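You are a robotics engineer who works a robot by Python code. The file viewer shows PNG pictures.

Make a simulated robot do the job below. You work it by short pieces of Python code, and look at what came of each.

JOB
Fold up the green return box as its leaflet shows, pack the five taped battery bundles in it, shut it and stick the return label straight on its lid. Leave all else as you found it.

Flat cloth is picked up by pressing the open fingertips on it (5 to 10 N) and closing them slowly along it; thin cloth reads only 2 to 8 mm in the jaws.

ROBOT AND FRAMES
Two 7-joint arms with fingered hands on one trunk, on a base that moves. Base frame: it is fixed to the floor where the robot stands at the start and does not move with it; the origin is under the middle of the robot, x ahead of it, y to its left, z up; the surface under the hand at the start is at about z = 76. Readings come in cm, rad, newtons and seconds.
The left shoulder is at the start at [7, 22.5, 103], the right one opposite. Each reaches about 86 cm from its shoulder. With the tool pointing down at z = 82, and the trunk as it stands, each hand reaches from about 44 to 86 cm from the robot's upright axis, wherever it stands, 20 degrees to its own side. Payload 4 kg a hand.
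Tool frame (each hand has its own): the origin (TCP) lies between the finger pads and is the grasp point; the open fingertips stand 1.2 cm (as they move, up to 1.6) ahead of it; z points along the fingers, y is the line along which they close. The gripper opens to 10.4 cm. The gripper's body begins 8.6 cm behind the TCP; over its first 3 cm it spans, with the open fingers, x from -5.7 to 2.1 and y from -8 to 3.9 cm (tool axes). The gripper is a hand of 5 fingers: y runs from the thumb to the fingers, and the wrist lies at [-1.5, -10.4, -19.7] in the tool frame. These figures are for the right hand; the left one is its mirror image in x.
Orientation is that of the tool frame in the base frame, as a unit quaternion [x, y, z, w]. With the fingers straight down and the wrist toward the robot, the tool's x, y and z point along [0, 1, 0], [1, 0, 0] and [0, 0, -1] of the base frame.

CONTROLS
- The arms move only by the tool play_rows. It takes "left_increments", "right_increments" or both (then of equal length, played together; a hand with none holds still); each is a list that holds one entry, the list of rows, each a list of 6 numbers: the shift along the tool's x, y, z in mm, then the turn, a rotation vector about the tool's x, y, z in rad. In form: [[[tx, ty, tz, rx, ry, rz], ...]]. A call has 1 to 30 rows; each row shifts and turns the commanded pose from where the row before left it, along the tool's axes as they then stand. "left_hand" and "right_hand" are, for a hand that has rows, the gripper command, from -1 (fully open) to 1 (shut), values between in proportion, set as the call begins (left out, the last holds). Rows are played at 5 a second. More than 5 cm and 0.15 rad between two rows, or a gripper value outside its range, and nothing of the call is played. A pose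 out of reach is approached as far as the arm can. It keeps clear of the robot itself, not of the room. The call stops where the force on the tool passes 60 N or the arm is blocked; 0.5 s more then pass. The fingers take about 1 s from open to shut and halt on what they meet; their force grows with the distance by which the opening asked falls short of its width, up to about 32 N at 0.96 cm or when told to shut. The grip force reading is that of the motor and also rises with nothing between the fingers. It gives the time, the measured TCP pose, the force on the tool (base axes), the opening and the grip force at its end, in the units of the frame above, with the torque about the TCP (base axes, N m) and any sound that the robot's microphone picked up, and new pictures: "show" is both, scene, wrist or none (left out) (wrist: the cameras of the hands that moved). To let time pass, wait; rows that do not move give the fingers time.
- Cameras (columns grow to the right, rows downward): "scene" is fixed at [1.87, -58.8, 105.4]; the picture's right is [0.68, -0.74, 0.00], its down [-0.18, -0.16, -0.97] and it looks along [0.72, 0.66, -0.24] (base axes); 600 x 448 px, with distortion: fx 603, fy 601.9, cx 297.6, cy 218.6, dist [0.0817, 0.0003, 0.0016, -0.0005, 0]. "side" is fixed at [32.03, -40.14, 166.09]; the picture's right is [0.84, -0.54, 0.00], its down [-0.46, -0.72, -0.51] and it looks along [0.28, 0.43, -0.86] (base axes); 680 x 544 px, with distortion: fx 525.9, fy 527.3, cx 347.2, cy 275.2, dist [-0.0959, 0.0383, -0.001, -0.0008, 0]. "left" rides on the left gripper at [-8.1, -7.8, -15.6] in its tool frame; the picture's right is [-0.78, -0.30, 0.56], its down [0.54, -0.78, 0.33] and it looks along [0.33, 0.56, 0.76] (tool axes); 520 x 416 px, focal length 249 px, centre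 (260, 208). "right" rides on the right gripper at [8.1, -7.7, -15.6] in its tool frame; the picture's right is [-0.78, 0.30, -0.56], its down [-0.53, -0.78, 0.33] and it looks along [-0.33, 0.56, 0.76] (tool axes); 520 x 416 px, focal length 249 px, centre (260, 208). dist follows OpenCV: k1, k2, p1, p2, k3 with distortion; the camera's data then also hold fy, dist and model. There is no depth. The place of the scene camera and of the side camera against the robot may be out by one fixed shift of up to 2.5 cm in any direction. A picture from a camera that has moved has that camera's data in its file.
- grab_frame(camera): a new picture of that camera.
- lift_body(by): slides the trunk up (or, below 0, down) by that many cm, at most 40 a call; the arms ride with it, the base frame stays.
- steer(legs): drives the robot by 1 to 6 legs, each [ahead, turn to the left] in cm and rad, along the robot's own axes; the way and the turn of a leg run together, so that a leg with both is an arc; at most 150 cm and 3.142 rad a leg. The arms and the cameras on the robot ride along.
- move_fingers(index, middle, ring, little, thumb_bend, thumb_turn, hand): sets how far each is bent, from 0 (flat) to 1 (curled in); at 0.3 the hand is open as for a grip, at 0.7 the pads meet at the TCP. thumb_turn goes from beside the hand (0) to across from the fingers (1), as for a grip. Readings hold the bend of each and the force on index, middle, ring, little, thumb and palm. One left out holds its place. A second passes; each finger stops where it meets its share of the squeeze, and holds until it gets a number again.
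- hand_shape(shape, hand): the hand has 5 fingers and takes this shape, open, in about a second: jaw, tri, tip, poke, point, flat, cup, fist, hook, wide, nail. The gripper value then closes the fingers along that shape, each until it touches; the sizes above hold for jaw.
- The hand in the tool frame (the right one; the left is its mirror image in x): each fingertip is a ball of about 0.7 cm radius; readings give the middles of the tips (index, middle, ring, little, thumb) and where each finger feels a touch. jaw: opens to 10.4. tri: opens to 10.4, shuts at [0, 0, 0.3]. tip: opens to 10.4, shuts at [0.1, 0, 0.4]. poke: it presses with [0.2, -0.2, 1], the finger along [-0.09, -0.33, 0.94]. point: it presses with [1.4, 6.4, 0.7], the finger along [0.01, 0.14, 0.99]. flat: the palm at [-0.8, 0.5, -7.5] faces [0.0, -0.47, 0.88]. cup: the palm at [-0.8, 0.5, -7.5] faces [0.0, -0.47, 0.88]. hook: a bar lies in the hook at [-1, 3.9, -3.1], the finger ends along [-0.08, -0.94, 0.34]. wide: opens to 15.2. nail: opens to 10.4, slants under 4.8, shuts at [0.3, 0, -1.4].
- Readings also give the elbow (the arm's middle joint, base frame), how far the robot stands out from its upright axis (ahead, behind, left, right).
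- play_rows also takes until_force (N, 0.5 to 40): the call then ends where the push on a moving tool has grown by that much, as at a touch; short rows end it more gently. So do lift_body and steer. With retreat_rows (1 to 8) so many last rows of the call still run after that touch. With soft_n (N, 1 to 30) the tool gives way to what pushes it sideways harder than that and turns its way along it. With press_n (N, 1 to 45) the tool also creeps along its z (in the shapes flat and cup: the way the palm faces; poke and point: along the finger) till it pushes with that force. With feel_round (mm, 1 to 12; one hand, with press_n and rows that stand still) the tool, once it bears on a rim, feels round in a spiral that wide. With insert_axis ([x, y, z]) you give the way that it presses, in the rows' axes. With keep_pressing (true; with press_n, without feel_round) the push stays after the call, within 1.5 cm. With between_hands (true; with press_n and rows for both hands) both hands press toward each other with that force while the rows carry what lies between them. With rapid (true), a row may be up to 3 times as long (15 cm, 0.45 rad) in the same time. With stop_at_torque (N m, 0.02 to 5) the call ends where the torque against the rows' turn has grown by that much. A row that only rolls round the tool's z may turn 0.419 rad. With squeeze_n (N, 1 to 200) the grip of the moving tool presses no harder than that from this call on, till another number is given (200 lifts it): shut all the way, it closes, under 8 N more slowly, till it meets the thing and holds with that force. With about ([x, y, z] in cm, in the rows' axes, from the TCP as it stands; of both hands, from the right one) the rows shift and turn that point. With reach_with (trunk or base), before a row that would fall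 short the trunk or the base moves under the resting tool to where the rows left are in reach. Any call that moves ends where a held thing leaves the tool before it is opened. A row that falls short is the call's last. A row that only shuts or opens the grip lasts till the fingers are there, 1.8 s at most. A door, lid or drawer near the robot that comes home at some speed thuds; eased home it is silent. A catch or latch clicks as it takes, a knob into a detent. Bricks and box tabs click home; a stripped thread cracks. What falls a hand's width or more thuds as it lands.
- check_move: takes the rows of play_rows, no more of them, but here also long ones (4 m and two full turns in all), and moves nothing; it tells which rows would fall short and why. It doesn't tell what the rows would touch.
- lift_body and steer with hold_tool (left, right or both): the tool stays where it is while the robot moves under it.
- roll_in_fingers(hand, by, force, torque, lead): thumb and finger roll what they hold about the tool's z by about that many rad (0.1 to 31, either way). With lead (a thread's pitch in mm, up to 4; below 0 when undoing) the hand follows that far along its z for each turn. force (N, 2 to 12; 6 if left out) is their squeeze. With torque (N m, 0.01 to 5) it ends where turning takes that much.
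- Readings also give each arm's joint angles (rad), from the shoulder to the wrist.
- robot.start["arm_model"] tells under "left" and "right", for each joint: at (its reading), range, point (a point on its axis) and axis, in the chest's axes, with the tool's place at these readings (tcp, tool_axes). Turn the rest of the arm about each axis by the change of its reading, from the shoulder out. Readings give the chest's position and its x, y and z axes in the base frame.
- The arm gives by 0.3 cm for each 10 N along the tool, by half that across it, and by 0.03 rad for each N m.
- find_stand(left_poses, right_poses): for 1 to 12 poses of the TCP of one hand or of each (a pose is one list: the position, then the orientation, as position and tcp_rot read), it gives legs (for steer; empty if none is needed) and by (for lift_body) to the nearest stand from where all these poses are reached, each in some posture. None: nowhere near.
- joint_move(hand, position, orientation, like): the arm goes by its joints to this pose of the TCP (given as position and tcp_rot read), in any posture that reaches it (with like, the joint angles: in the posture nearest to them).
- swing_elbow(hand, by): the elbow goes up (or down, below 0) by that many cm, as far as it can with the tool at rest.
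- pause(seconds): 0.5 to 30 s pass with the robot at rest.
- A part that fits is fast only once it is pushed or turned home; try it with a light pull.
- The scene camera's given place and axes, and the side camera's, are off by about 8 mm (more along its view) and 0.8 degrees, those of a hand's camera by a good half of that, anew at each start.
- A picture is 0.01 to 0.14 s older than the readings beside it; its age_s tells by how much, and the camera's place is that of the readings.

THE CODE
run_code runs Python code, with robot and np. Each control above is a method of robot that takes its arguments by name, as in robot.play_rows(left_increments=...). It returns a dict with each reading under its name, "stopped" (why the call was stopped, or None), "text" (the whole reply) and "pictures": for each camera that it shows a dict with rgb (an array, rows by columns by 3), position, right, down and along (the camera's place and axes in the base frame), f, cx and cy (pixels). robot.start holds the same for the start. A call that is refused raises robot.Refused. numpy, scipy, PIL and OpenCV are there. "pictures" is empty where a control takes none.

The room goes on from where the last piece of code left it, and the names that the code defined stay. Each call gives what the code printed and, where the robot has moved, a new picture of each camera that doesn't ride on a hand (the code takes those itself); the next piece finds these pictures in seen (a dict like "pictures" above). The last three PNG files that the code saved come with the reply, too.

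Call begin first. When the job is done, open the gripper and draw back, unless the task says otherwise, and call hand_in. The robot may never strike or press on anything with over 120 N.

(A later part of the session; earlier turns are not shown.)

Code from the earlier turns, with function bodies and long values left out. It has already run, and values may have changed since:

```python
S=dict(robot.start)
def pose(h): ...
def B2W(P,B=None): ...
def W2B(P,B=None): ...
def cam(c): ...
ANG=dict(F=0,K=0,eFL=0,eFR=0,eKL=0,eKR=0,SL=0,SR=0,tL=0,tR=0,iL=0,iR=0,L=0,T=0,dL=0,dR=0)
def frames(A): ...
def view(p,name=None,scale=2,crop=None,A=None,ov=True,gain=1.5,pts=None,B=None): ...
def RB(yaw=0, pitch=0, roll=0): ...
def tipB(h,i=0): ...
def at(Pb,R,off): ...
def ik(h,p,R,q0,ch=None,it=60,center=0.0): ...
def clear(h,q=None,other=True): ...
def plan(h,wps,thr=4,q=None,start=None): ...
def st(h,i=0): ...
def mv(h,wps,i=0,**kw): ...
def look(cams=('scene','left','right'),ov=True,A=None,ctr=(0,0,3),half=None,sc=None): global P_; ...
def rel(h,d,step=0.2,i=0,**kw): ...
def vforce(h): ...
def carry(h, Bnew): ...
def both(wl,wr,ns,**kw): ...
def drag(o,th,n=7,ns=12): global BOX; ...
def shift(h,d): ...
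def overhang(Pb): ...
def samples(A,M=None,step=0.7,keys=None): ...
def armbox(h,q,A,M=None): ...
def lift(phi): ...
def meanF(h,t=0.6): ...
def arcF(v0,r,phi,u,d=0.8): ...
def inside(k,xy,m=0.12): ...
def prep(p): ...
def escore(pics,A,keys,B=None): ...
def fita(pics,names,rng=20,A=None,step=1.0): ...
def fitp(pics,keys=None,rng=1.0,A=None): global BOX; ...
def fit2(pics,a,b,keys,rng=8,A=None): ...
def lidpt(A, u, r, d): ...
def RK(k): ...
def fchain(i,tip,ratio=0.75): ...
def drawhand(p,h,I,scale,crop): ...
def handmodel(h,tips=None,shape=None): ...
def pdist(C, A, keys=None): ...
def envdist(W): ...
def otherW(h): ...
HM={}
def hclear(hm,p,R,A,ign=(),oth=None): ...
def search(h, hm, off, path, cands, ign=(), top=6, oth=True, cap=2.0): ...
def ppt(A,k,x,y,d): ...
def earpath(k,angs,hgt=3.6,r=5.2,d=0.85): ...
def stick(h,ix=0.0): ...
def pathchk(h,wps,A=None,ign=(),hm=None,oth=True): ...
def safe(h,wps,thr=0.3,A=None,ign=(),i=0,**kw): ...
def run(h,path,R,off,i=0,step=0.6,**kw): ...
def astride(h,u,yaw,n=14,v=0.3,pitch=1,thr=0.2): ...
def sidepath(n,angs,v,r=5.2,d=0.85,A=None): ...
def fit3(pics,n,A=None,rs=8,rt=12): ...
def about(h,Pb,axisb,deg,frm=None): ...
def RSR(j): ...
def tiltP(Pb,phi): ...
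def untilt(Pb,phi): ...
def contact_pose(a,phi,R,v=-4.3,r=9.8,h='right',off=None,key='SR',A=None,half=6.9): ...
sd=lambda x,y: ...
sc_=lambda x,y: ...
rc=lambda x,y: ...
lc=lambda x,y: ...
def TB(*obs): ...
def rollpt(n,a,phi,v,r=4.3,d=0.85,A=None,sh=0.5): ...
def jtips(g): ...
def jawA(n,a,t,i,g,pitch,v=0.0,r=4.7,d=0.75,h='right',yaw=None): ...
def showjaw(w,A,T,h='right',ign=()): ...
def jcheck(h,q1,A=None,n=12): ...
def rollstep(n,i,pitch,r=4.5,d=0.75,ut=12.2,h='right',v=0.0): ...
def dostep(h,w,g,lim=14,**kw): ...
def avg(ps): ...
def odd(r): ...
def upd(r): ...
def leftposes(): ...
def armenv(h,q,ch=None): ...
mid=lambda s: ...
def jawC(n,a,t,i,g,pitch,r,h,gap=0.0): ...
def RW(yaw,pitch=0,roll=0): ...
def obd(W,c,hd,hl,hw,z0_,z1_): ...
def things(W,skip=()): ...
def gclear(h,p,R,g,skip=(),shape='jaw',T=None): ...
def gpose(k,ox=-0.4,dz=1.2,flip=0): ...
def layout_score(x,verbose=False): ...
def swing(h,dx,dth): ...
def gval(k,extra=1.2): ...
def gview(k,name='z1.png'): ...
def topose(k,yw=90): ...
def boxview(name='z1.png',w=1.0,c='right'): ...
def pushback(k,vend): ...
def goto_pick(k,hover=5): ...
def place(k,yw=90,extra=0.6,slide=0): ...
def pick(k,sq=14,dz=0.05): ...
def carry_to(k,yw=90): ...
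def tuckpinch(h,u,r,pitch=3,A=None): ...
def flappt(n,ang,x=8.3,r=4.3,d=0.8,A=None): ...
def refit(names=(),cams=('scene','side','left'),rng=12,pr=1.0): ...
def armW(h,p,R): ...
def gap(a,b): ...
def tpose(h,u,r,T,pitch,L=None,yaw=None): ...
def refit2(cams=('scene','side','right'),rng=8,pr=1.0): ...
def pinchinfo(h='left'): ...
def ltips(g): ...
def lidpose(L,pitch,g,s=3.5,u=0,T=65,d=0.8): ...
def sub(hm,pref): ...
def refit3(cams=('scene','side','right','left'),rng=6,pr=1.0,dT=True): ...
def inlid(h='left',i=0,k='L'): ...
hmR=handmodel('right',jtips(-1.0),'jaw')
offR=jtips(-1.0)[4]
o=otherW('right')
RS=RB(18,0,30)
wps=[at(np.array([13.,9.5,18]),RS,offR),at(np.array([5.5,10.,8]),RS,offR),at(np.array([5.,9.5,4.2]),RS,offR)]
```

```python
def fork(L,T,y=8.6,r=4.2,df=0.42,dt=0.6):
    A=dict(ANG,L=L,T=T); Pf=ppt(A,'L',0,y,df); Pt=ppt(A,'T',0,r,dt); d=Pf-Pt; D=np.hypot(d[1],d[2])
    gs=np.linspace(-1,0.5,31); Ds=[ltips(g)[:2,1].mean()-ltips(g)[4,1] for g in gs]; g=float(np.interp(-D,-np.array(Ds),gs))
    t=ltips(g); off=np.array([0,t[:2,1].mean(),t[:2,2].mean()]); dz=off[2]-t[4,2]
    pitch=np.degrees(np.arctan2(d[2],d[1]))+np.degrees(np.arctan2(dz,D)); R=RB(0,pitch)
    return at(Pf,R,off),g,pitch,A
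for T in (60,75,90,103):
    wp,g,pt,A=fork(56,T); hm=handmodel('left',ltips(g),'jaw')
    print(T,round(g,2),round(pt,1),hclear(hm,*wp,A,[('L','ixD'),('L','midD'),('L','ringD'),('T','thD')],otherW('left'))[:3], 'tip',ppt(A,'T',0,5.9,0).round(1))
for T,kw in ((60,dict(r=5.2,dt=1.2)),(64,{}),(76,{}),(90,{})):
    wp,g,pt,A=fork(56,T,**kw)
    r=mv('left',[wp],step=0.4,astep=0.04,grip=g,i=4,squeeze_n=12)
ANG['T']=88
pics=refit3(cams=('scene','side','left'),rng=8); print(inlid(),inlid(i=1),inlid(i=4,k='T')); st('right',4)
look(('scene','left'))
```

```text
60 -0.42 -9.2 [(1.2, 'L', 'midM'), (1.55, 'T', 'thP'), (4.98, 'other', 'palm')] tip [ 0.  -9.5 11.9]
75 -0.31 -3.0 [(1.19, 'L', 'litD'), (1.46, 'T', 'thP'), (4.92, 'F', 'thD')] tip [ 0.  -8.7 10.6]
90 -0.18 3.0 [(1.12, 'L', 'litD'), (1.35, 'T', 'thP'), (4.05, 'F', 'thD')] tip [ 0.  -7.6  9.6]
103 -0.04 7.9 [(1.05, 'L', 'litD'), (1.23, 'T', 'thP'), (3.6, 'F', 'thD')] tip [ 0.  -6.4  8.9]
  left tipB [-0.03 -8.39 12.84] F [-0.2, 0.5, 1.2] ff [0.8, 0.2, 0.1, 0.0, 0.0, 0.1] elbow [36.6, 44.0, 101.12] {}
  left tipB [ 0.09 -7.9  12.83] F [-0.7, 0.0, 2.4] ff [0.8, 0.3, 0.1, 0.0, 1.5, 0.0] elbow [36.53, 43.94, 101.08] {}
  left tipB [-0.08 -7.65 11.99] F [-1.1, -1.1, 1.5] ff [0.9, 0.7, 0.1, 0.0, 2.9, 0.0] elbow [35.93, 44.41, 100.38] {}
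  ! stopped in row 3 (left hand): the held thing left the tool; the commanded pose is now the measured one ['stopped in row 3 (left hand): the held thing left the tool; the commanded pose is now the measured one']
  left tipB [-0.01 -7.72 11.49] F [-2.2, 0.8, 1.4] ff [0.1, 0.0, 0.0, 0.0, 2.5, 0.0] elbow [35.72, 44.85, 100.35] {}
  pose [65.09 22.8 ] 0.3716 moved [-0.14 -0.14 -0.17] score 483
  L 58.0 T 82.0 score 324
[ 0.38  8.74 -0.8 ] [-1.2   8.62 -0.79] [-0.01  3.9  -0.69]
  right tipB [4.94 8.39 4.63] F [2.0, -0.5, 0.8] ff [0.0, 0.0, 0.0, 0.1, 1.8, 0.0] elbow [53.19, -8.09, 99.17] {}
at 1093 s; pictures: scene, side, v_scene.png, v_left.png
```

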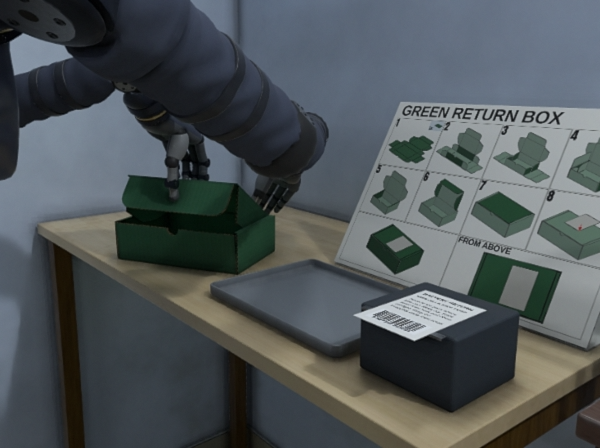

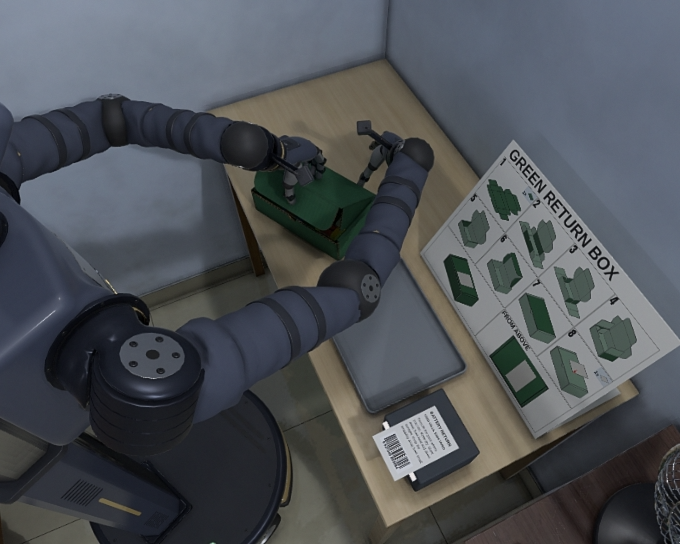

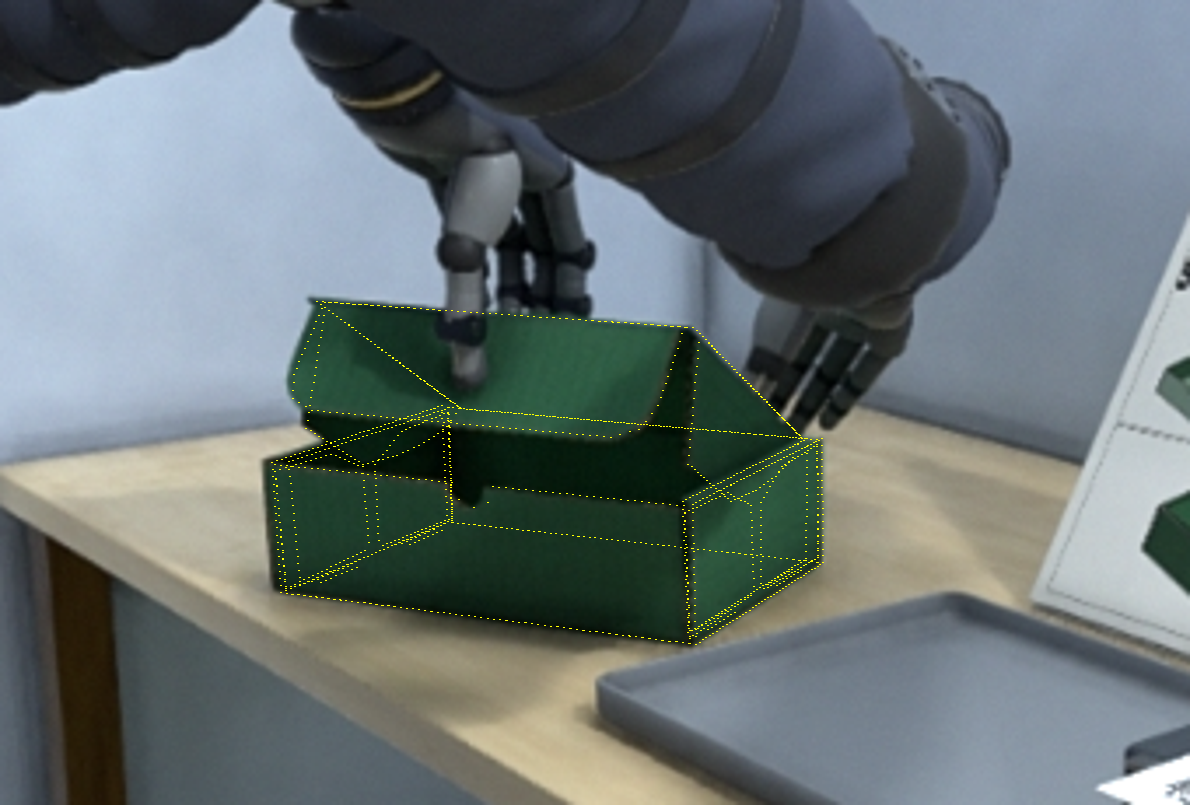

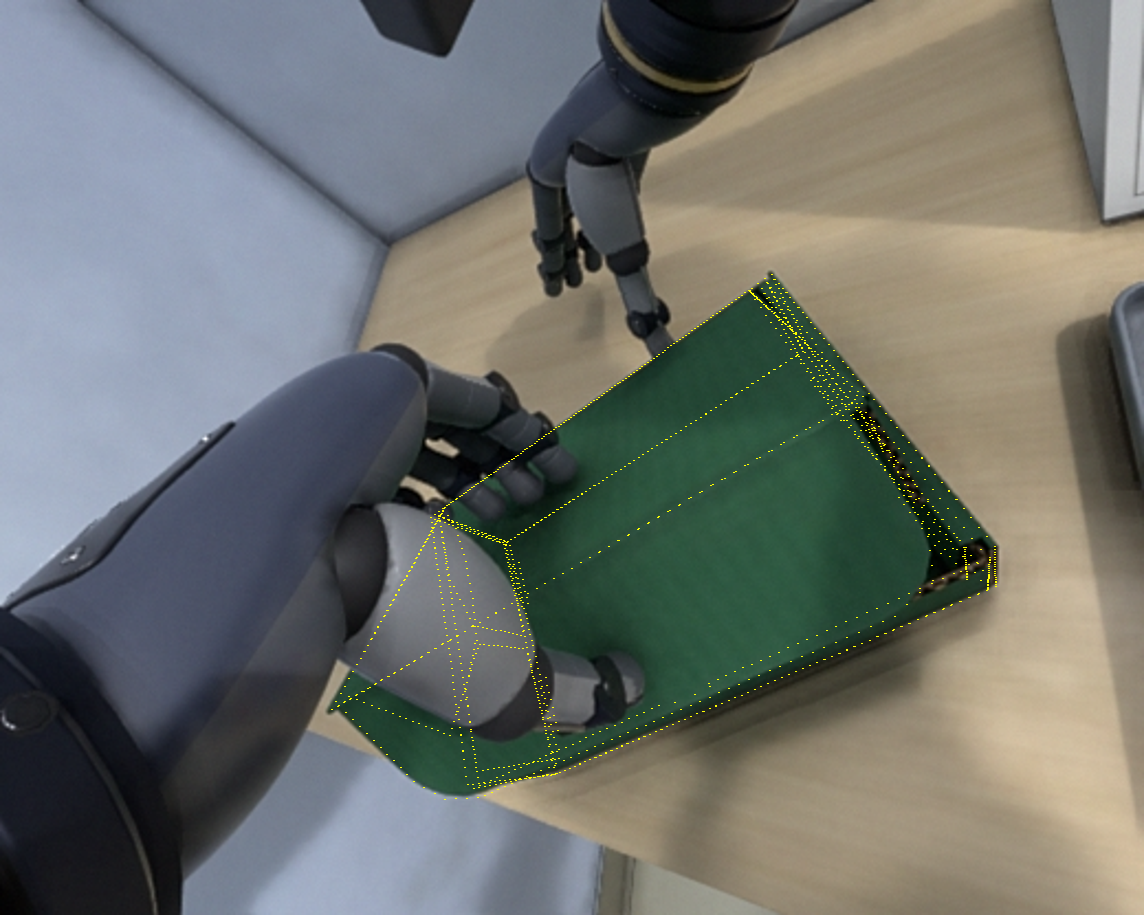

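```python
def tipsT(h):
    p,R=pose(h); return R.inv().apply(np.array([B2W(tipB(h,i)) for i in range(5)])-p)
tl=tipsT('left'); print(tl.round(2))
def thumbpose(L,T,r=3.9,dt=0.69,df=1.15):
    A=dict(ANG,L=L,T=T); Pt=ppt(A,'T',0,r,dt); Fi=np.linalg.inv(frames(A)['L']); best=None
    for pt in np.arange(-10,45,0.25):
        R=RB(0,pt); p,_=at(Pt,R,tl[4]); d=-max((Fi@np.r_[W2B(p+R.apply(tl[i])),1])[2] for i in range(3))
        if best is None or abs(d-df)<best[0]: best=(abs(d-df),pt,(p,R))
    return best[2],best[1],A
wps=[]
for L,T in ((59,90),(60,97),(61,104)):
    wp,pt,A=thumbpose(L,T); wps.append(wp); print(L,T,pt,ppt(A,'T',0,5.9,0).round(1))
r=mv('left',wps,step=0.3,astep=0.04,i=4,until_force=6)
ANG.update(L=61,T=102)
pics=refit3(cams=('scene','side','left'),rng=6); print(inlid(),inlid(i=1),inlid(i=4,k='T'),'tuck tip',ppt(ANG,'T',0,5.9,0).round(2)); st('right',4)
look(('scene','left'))
```

```text
[[-0.52  3.72  0.37]
 [ 1.06  3.84  0.45]
 [ 2.72  3.8  -0.03]
 [ 4.32  3.92 -1.22]
 [ 0.   -4.17  0.33]]
59 90 8.0 [ 0.  -7.7  8.8]
60 97 9.5 [ 0.  -7.1  8.2]
61 104 10.5 [ 0.  -6.5  7.7]
  left tipB [-0.06 -6.45  9.83] F [-4.7, -2.0, 1.9] ff [0.0, 0.1, 0.0, 0.1, 5.3, 0.0] elbow [34.9, 44.8, 99.48] {}
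  pose [65.18 22.92] 0.3699 moved [ 0.09  0.13 -0.03] score 518
  L 61.0 T 104.0 score 287
[ 0.62  7.8  -1.02] [-0.96  7.66 -1.03] [ 0.04  3.87 -0.7 ] tuck tip [ 0.   -6.46  7.69]
  right tipB [5.04 8.26 4.65] F [3.5, 1.4, -1.2] ff [0.0, 0.0, 0.0, 0.0, 2.7, 0.0] elbow [53.19, -7.9, 99.51] {}
at 1095 s; pictures: scene, side, v_scene.png, v_left.png
```

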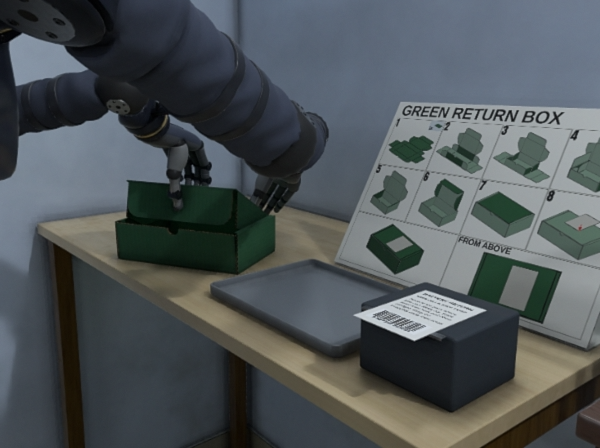

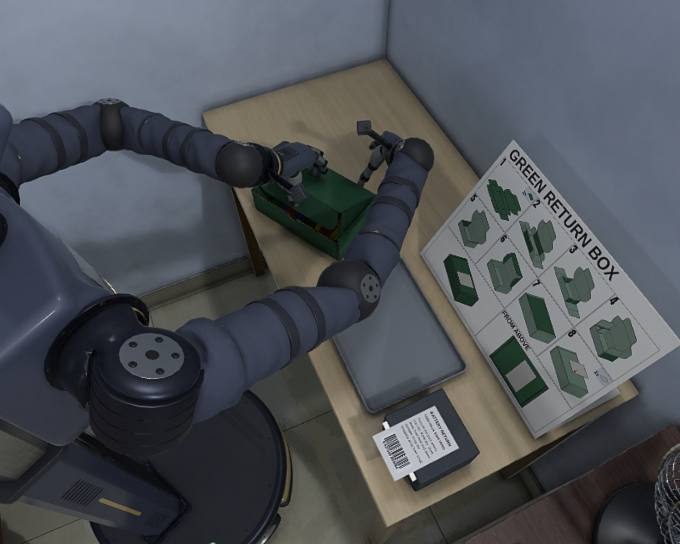

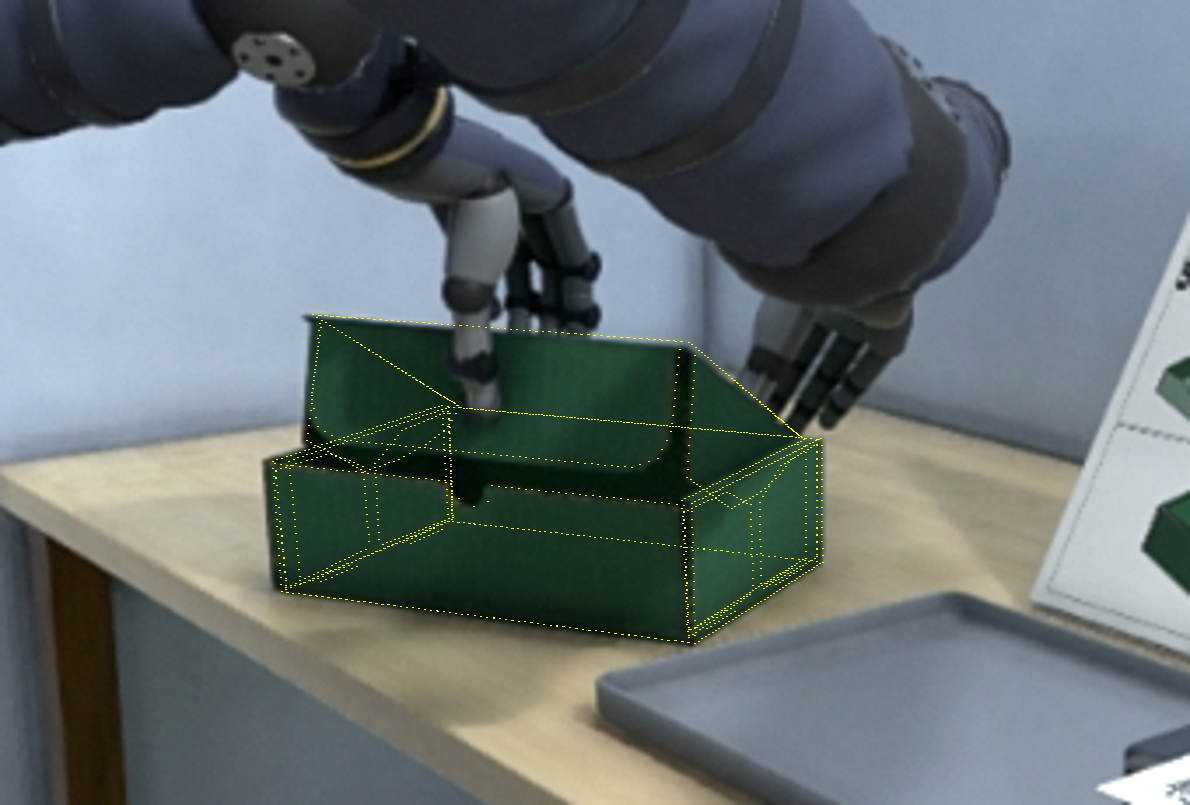

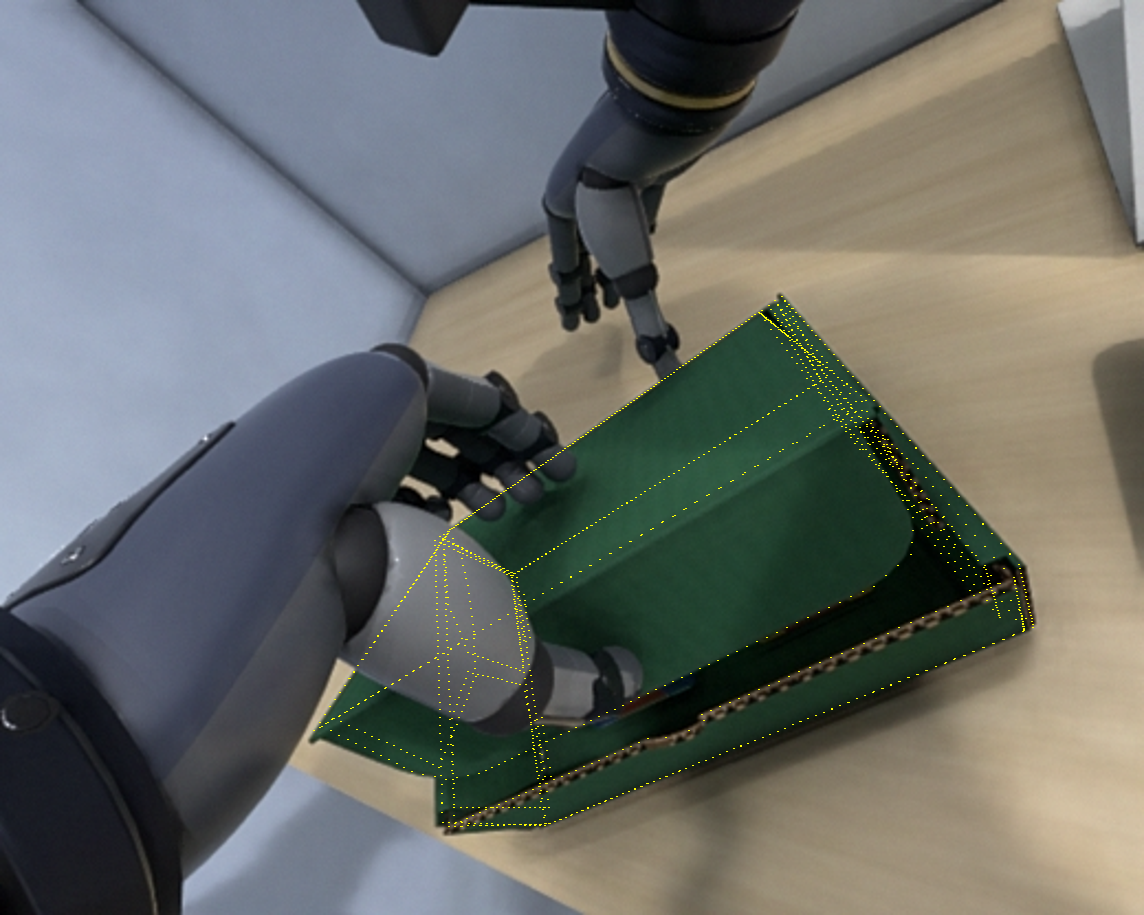

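```python
tl=tipsT('left')
wps=[]
for L,T in ((65,103.5),(69,103),(73,102)):
    wp,pt,A=thumbpose(L,T,df=0.95); wps.append(wp); print(L,T,pt,ppt(A,'T',0,5.9,0).round(1),ppt(A,'T',0,3.9,0.7).round(1))
plan('left',wps,thr=5)
r=mv('left',wps,step=0.3,astep=0.04,i=4,until_force=5)
ANG.update(L=73,T=102)
pics=refit3(cams=('scene','side','left'),rng=6); print(inlid(),inlid(i=1),inlid(i=4,k='T'),'tuck tip',ppt(ANG,'T',0,5.9,0).round(2)); st('right',4)
look(('scene','left'),ov=False)
```

```text
65 103.5 14.0 [ 0.  -6.6  6.7] [ 0.  -6.8  8.8]
69 103 18.0 [ 0.  -6.6  5.8] [ 0.  -7.   7.9]
73 102 22.0 [ 0.  -6.6  4.8] [ 0.  -7.1  6.9]
 plan left margin 0.36 err 0.00 {} q [ 0.99  0.34 -1.47  1.93 -0.01 -1.64  1.51] elbow [33.35 45.34 97.75]
  left tipB [ 0.29 -6.93  6.9 ] F [-3.3, -0.9, 1.0] ff [0.1, 0.1, 0.1, 0.0, 3.5, 0.1] elbow [33.59, 45.48, 97.85] {}
  pose [65.13 22.86] 0.3710 moved [-0.05 -0.06  0.02] score 457
  L 73.0 T 108.0 score 275
[ 0.68  7.68 -0.98] [-0.92  7.64 -0.97] [ 0.24  3.79 -0.84] tuck tip [ 0.   -6.02  4.79]
  right tipB [5.02 8.33 4.63] F [1.8, 1.6, -1.3] ff [0.0, 0.1, 0.1, 0.1, 1.8, 0.0] elbow [53.22, -7.95, 99.4] {}
at 1098 s; pictures: scene, side, v_scene.png, v_left.png
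```

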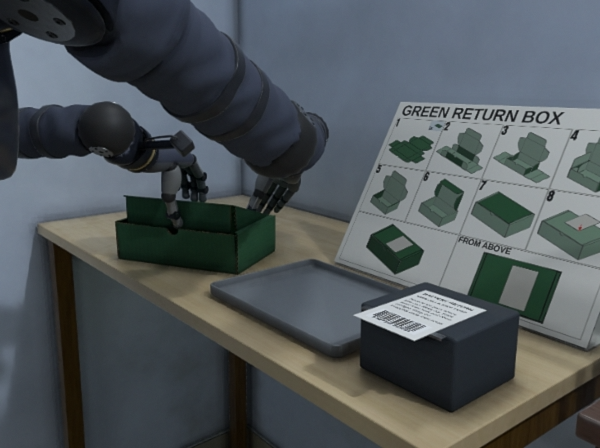

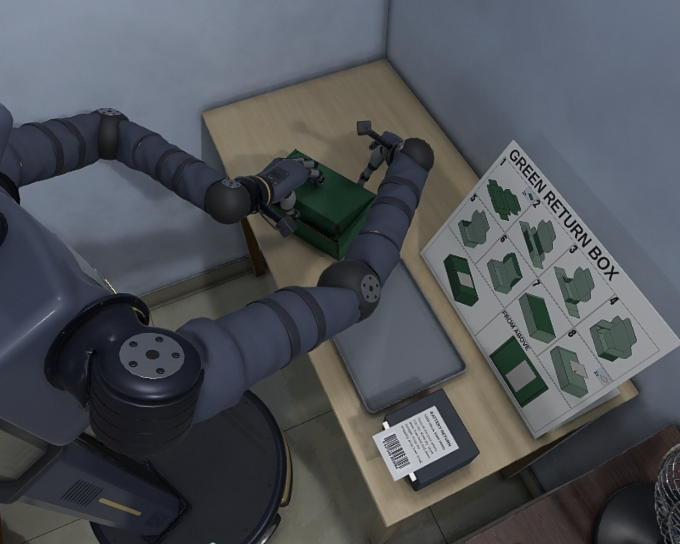

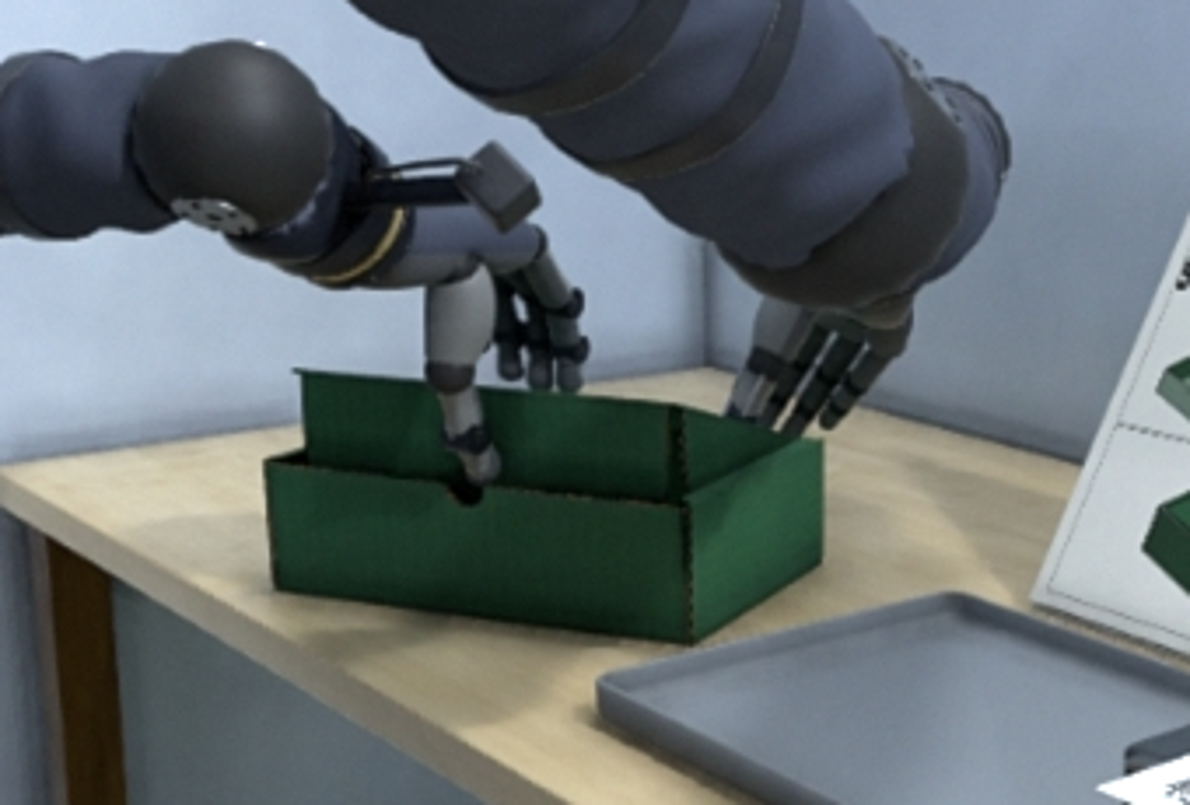

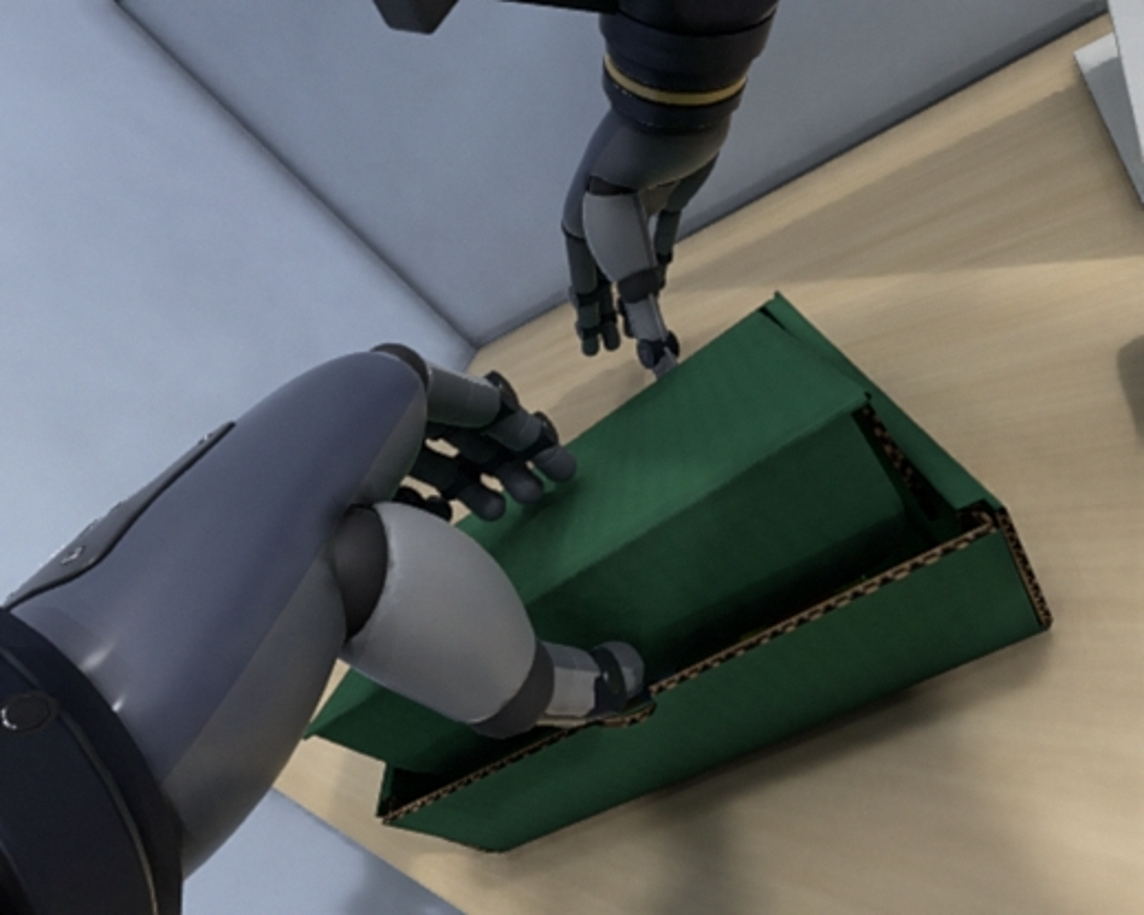

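```python
offF=np.array([0,tl[:2,1].mean(),tl[:2,2].mean()])
def fpose(L,y,pt,d=0.7): return at(ppt(dict(ANG,L=L),'L',0,y,d),RB(0,pt),offF)
r=mv('left',[fpose(73,8.7,19),fpose(73,10.2,13),fpose(73,11,10)],step=0.3,astep=0.04,i=4)
st('left',0)
p1=cam('left'); view(p1,'a1.png',2.2,ov=False)
r=mv('left',[fpose(L,11,10) for L in (78,83,87)],step=0.25,until_force=8)
ANG.update(L=87,T=92)
pics=refit3(cams=('scene','side','left'),rng=4); print(inlid(),inlid(i=1)); st('right',4)
look(('scene','left'),ov=False)
```

```text
left tipB [ -0.04 -10.33   9.4 ] F [-0.4, 0.1, 0.6] ff [0.1, 0.2, 0.1, 0.1, 0.1, 0.1] elbow [34.07, 45.08, 98.34] {}
  left tipB [ 0.51 -2.76 10.58] F [-0.4, 0.1, 0.6] ff [0.1, 0.2, 0.1, 0.1, 0.1, 0.1] elbow [34.07, 45.08, 98.34] {}
  left tipB [ 0.48 -3.48  7.78] F [0.0, -0.2, 2.7] ff [0.0, 2.0, 0.0, 0.0, 0.0, 0.0] elbow [33.13, 44.98, 97.39] {}
  pose [65.11 22.77] 0.3706 moved [-0.02 -0.09 -0.01] score 418
  L 87.0 T 88.0 score 296
[ 0.41 10.76 -0.65] [-1.26 11.   -0.63]
  right tipB [4.99 8.35 4.75] F [1.4, -0.9, -0.7] ff [0.0, 0.0, 0.1, 0.1, 0.9, 0.0] elbow [53.35, -8.13, 99.39] {}
at 1104 s; pictures: scene, side, a1.png, v_scene.png, v_left.png
```

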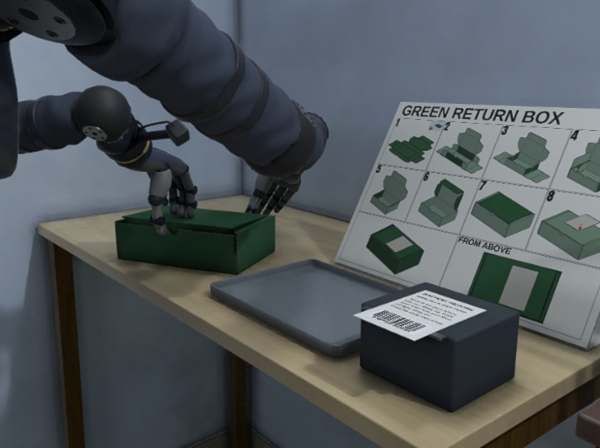

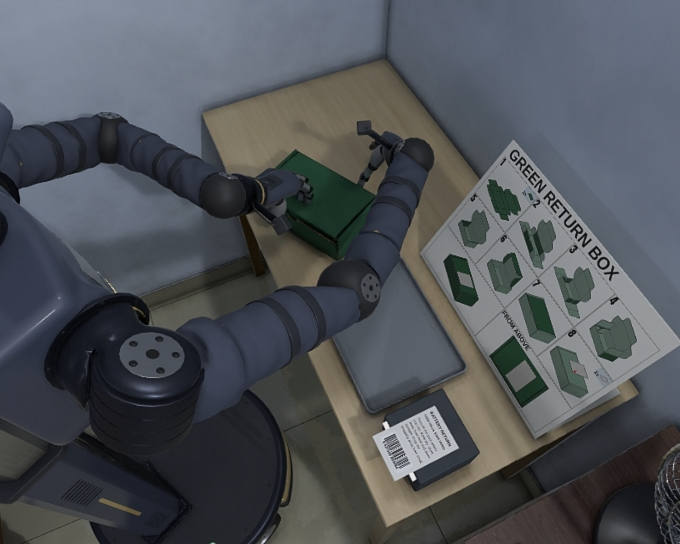

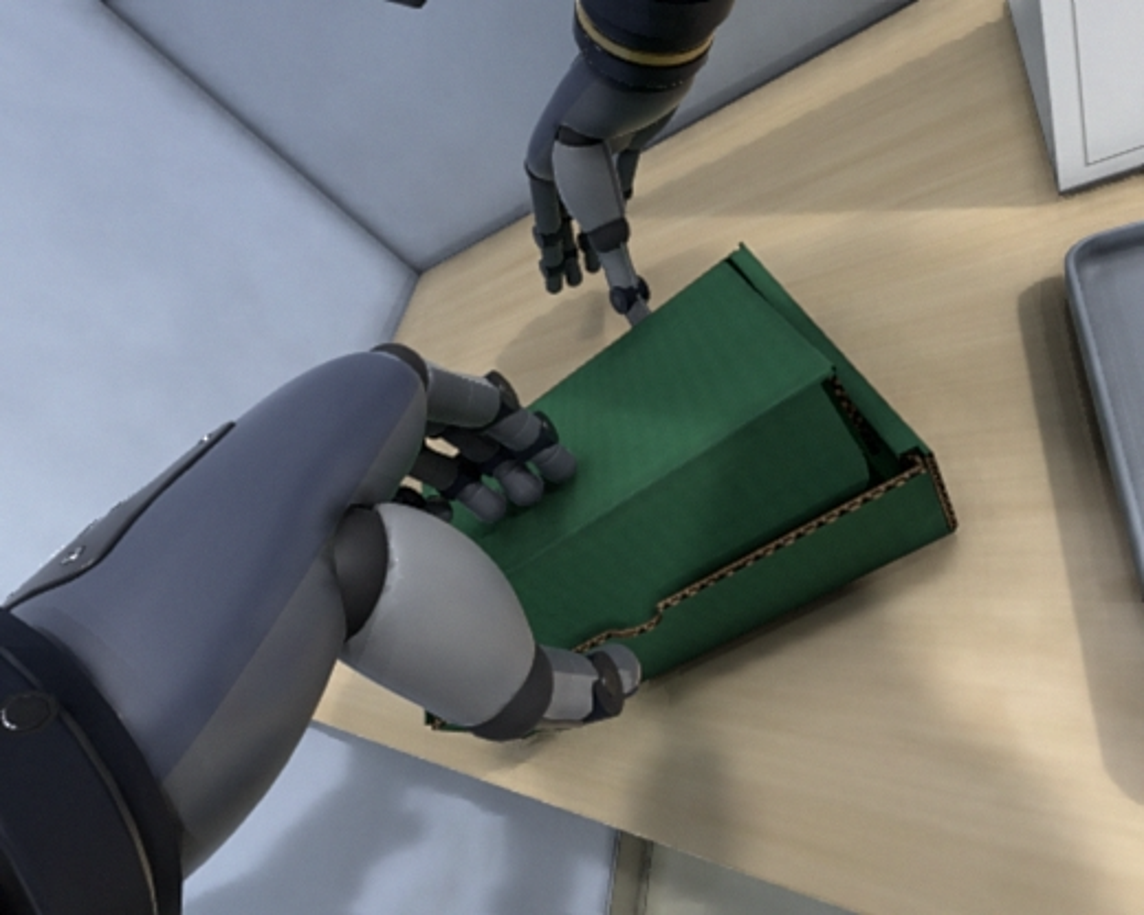

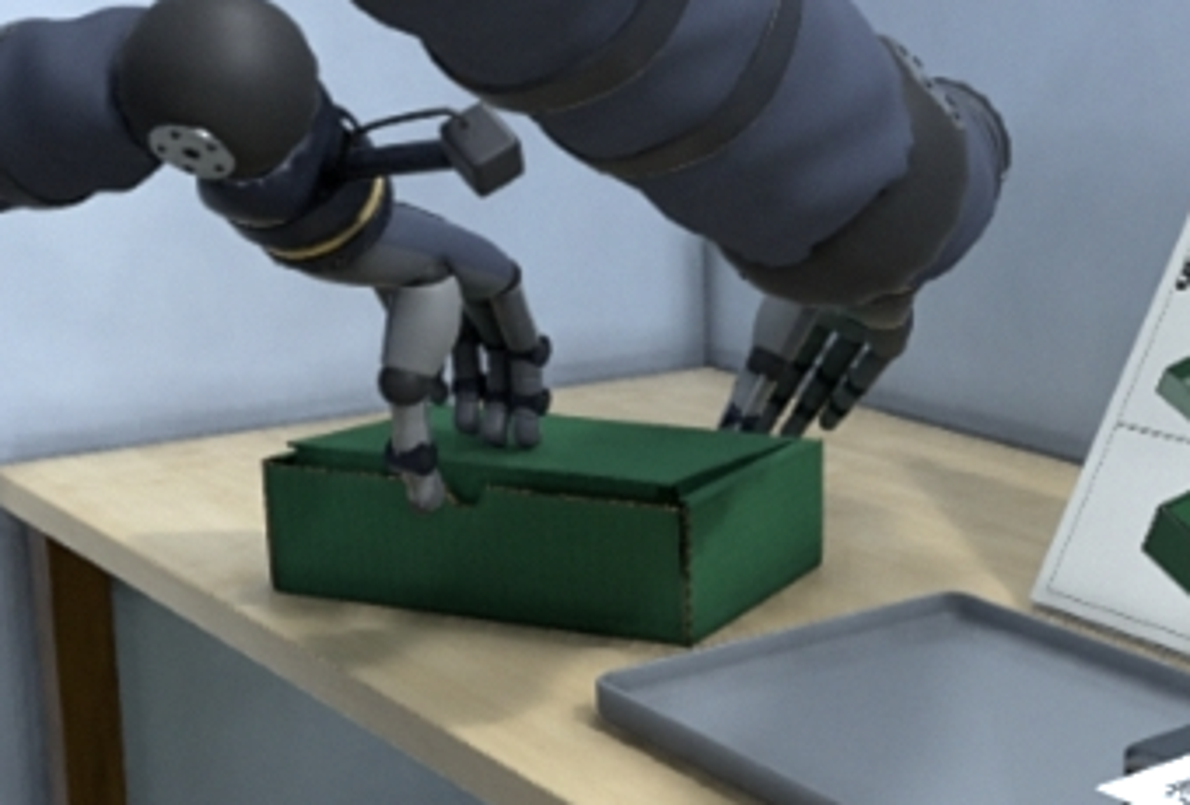

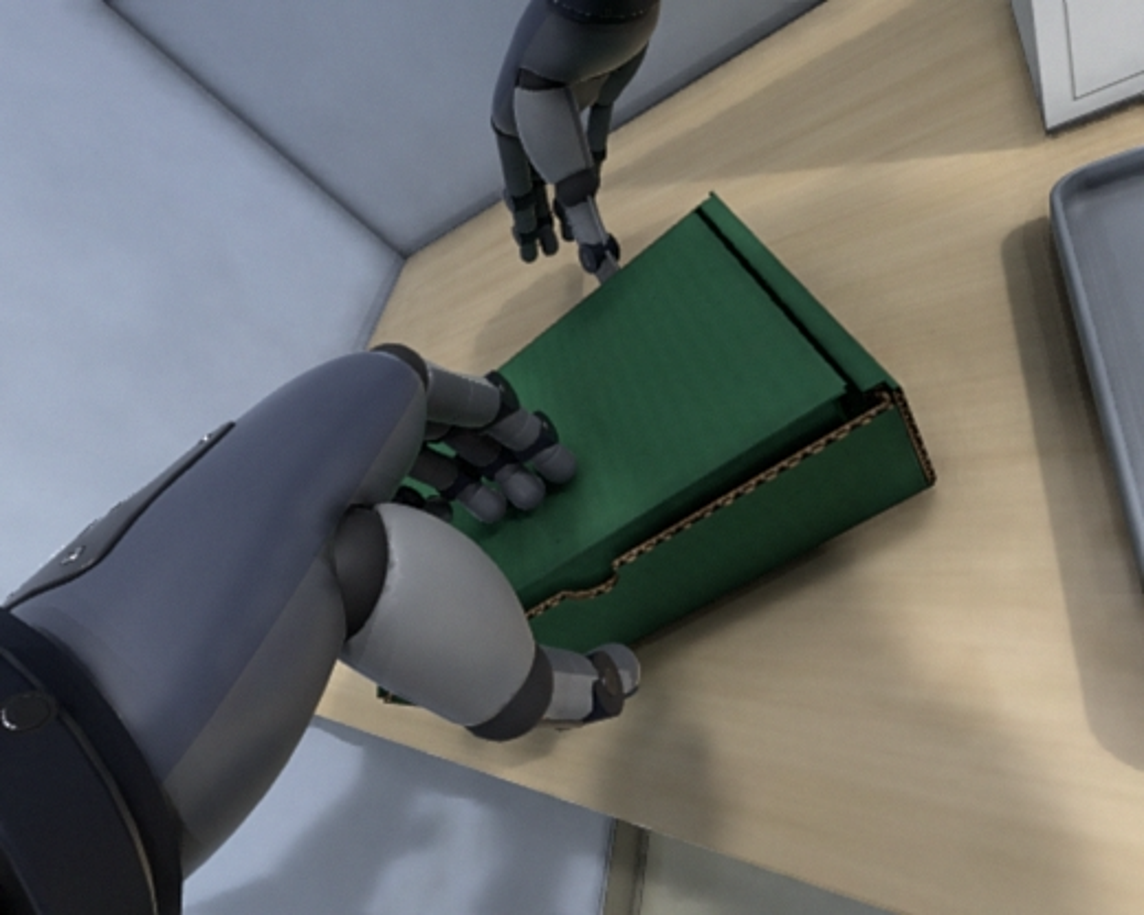

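```python
r=rel('left',[0,0,-0.6],step=0.15,until_force=5)
if not r['stopped']:
    r=rel('left',[0,0,-0.7],step=0.1,until_force=4)
r=upd(robot.pause(seconds=1.0)); st('left',1)
p1=cam('scene'); view(p1,'a1.png',5,(100,170,300,290),ov=False)
r=rel('left',[0,0,2.5],step=0.4)
r=upd(robot.pause(seconds=3.0))
p2=cam('scene'); view(p2,'a2.png',5,(100,170,300,290),ov=False)
p3=cam('left'); view(p3,'a3.png',2.2,ov=False)
```

```text
left tipB [ 0.43 -3.56  7.19] F [-0.4, 0.9, 2.2] ff [0.0, 1.9, 0.0, 0.0, 0.1, 0.0] elbow [32.97, 44.95, 96.86] {}
  ! stopped in row 7 (left hand): the force on the tool changed by as much as was asked; the commanded pose now lies on the row's line, as far along as the tool got ["stopped in row 7 (left hand): the force on the tool changed by as much as was asked; the commanded pose now lies on the row's line, as far along as the tool got"]
  left tipB [ 0.48 -3.57  6.75] F [0.0, -0.8, 2.2] ff [0.1, 1.2, 0.0, 0.0, 0.0, 0.0] elbow [32.93, 44.94, 96.59] {}
  left tipB [-1.23 -3.76  6.76] F [-0.6, -0.2, 1.3] ff [0.0, 2.3, 0.1, 0.0, 0.1, 0.0] elbow [32.93, 44.94, 96.59] {}
  left tipB [ 0.52 -3.54  9.15] F [-0.3, -1.1, -0.3] ff [0.1, 0.1, 0.1, 0.1, 0.1, 0.0] elbow [33.69, 45.07, 97.64] {}
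at 1113 s; pictures: scene, side, a1.png, a2.png, a3.png
```

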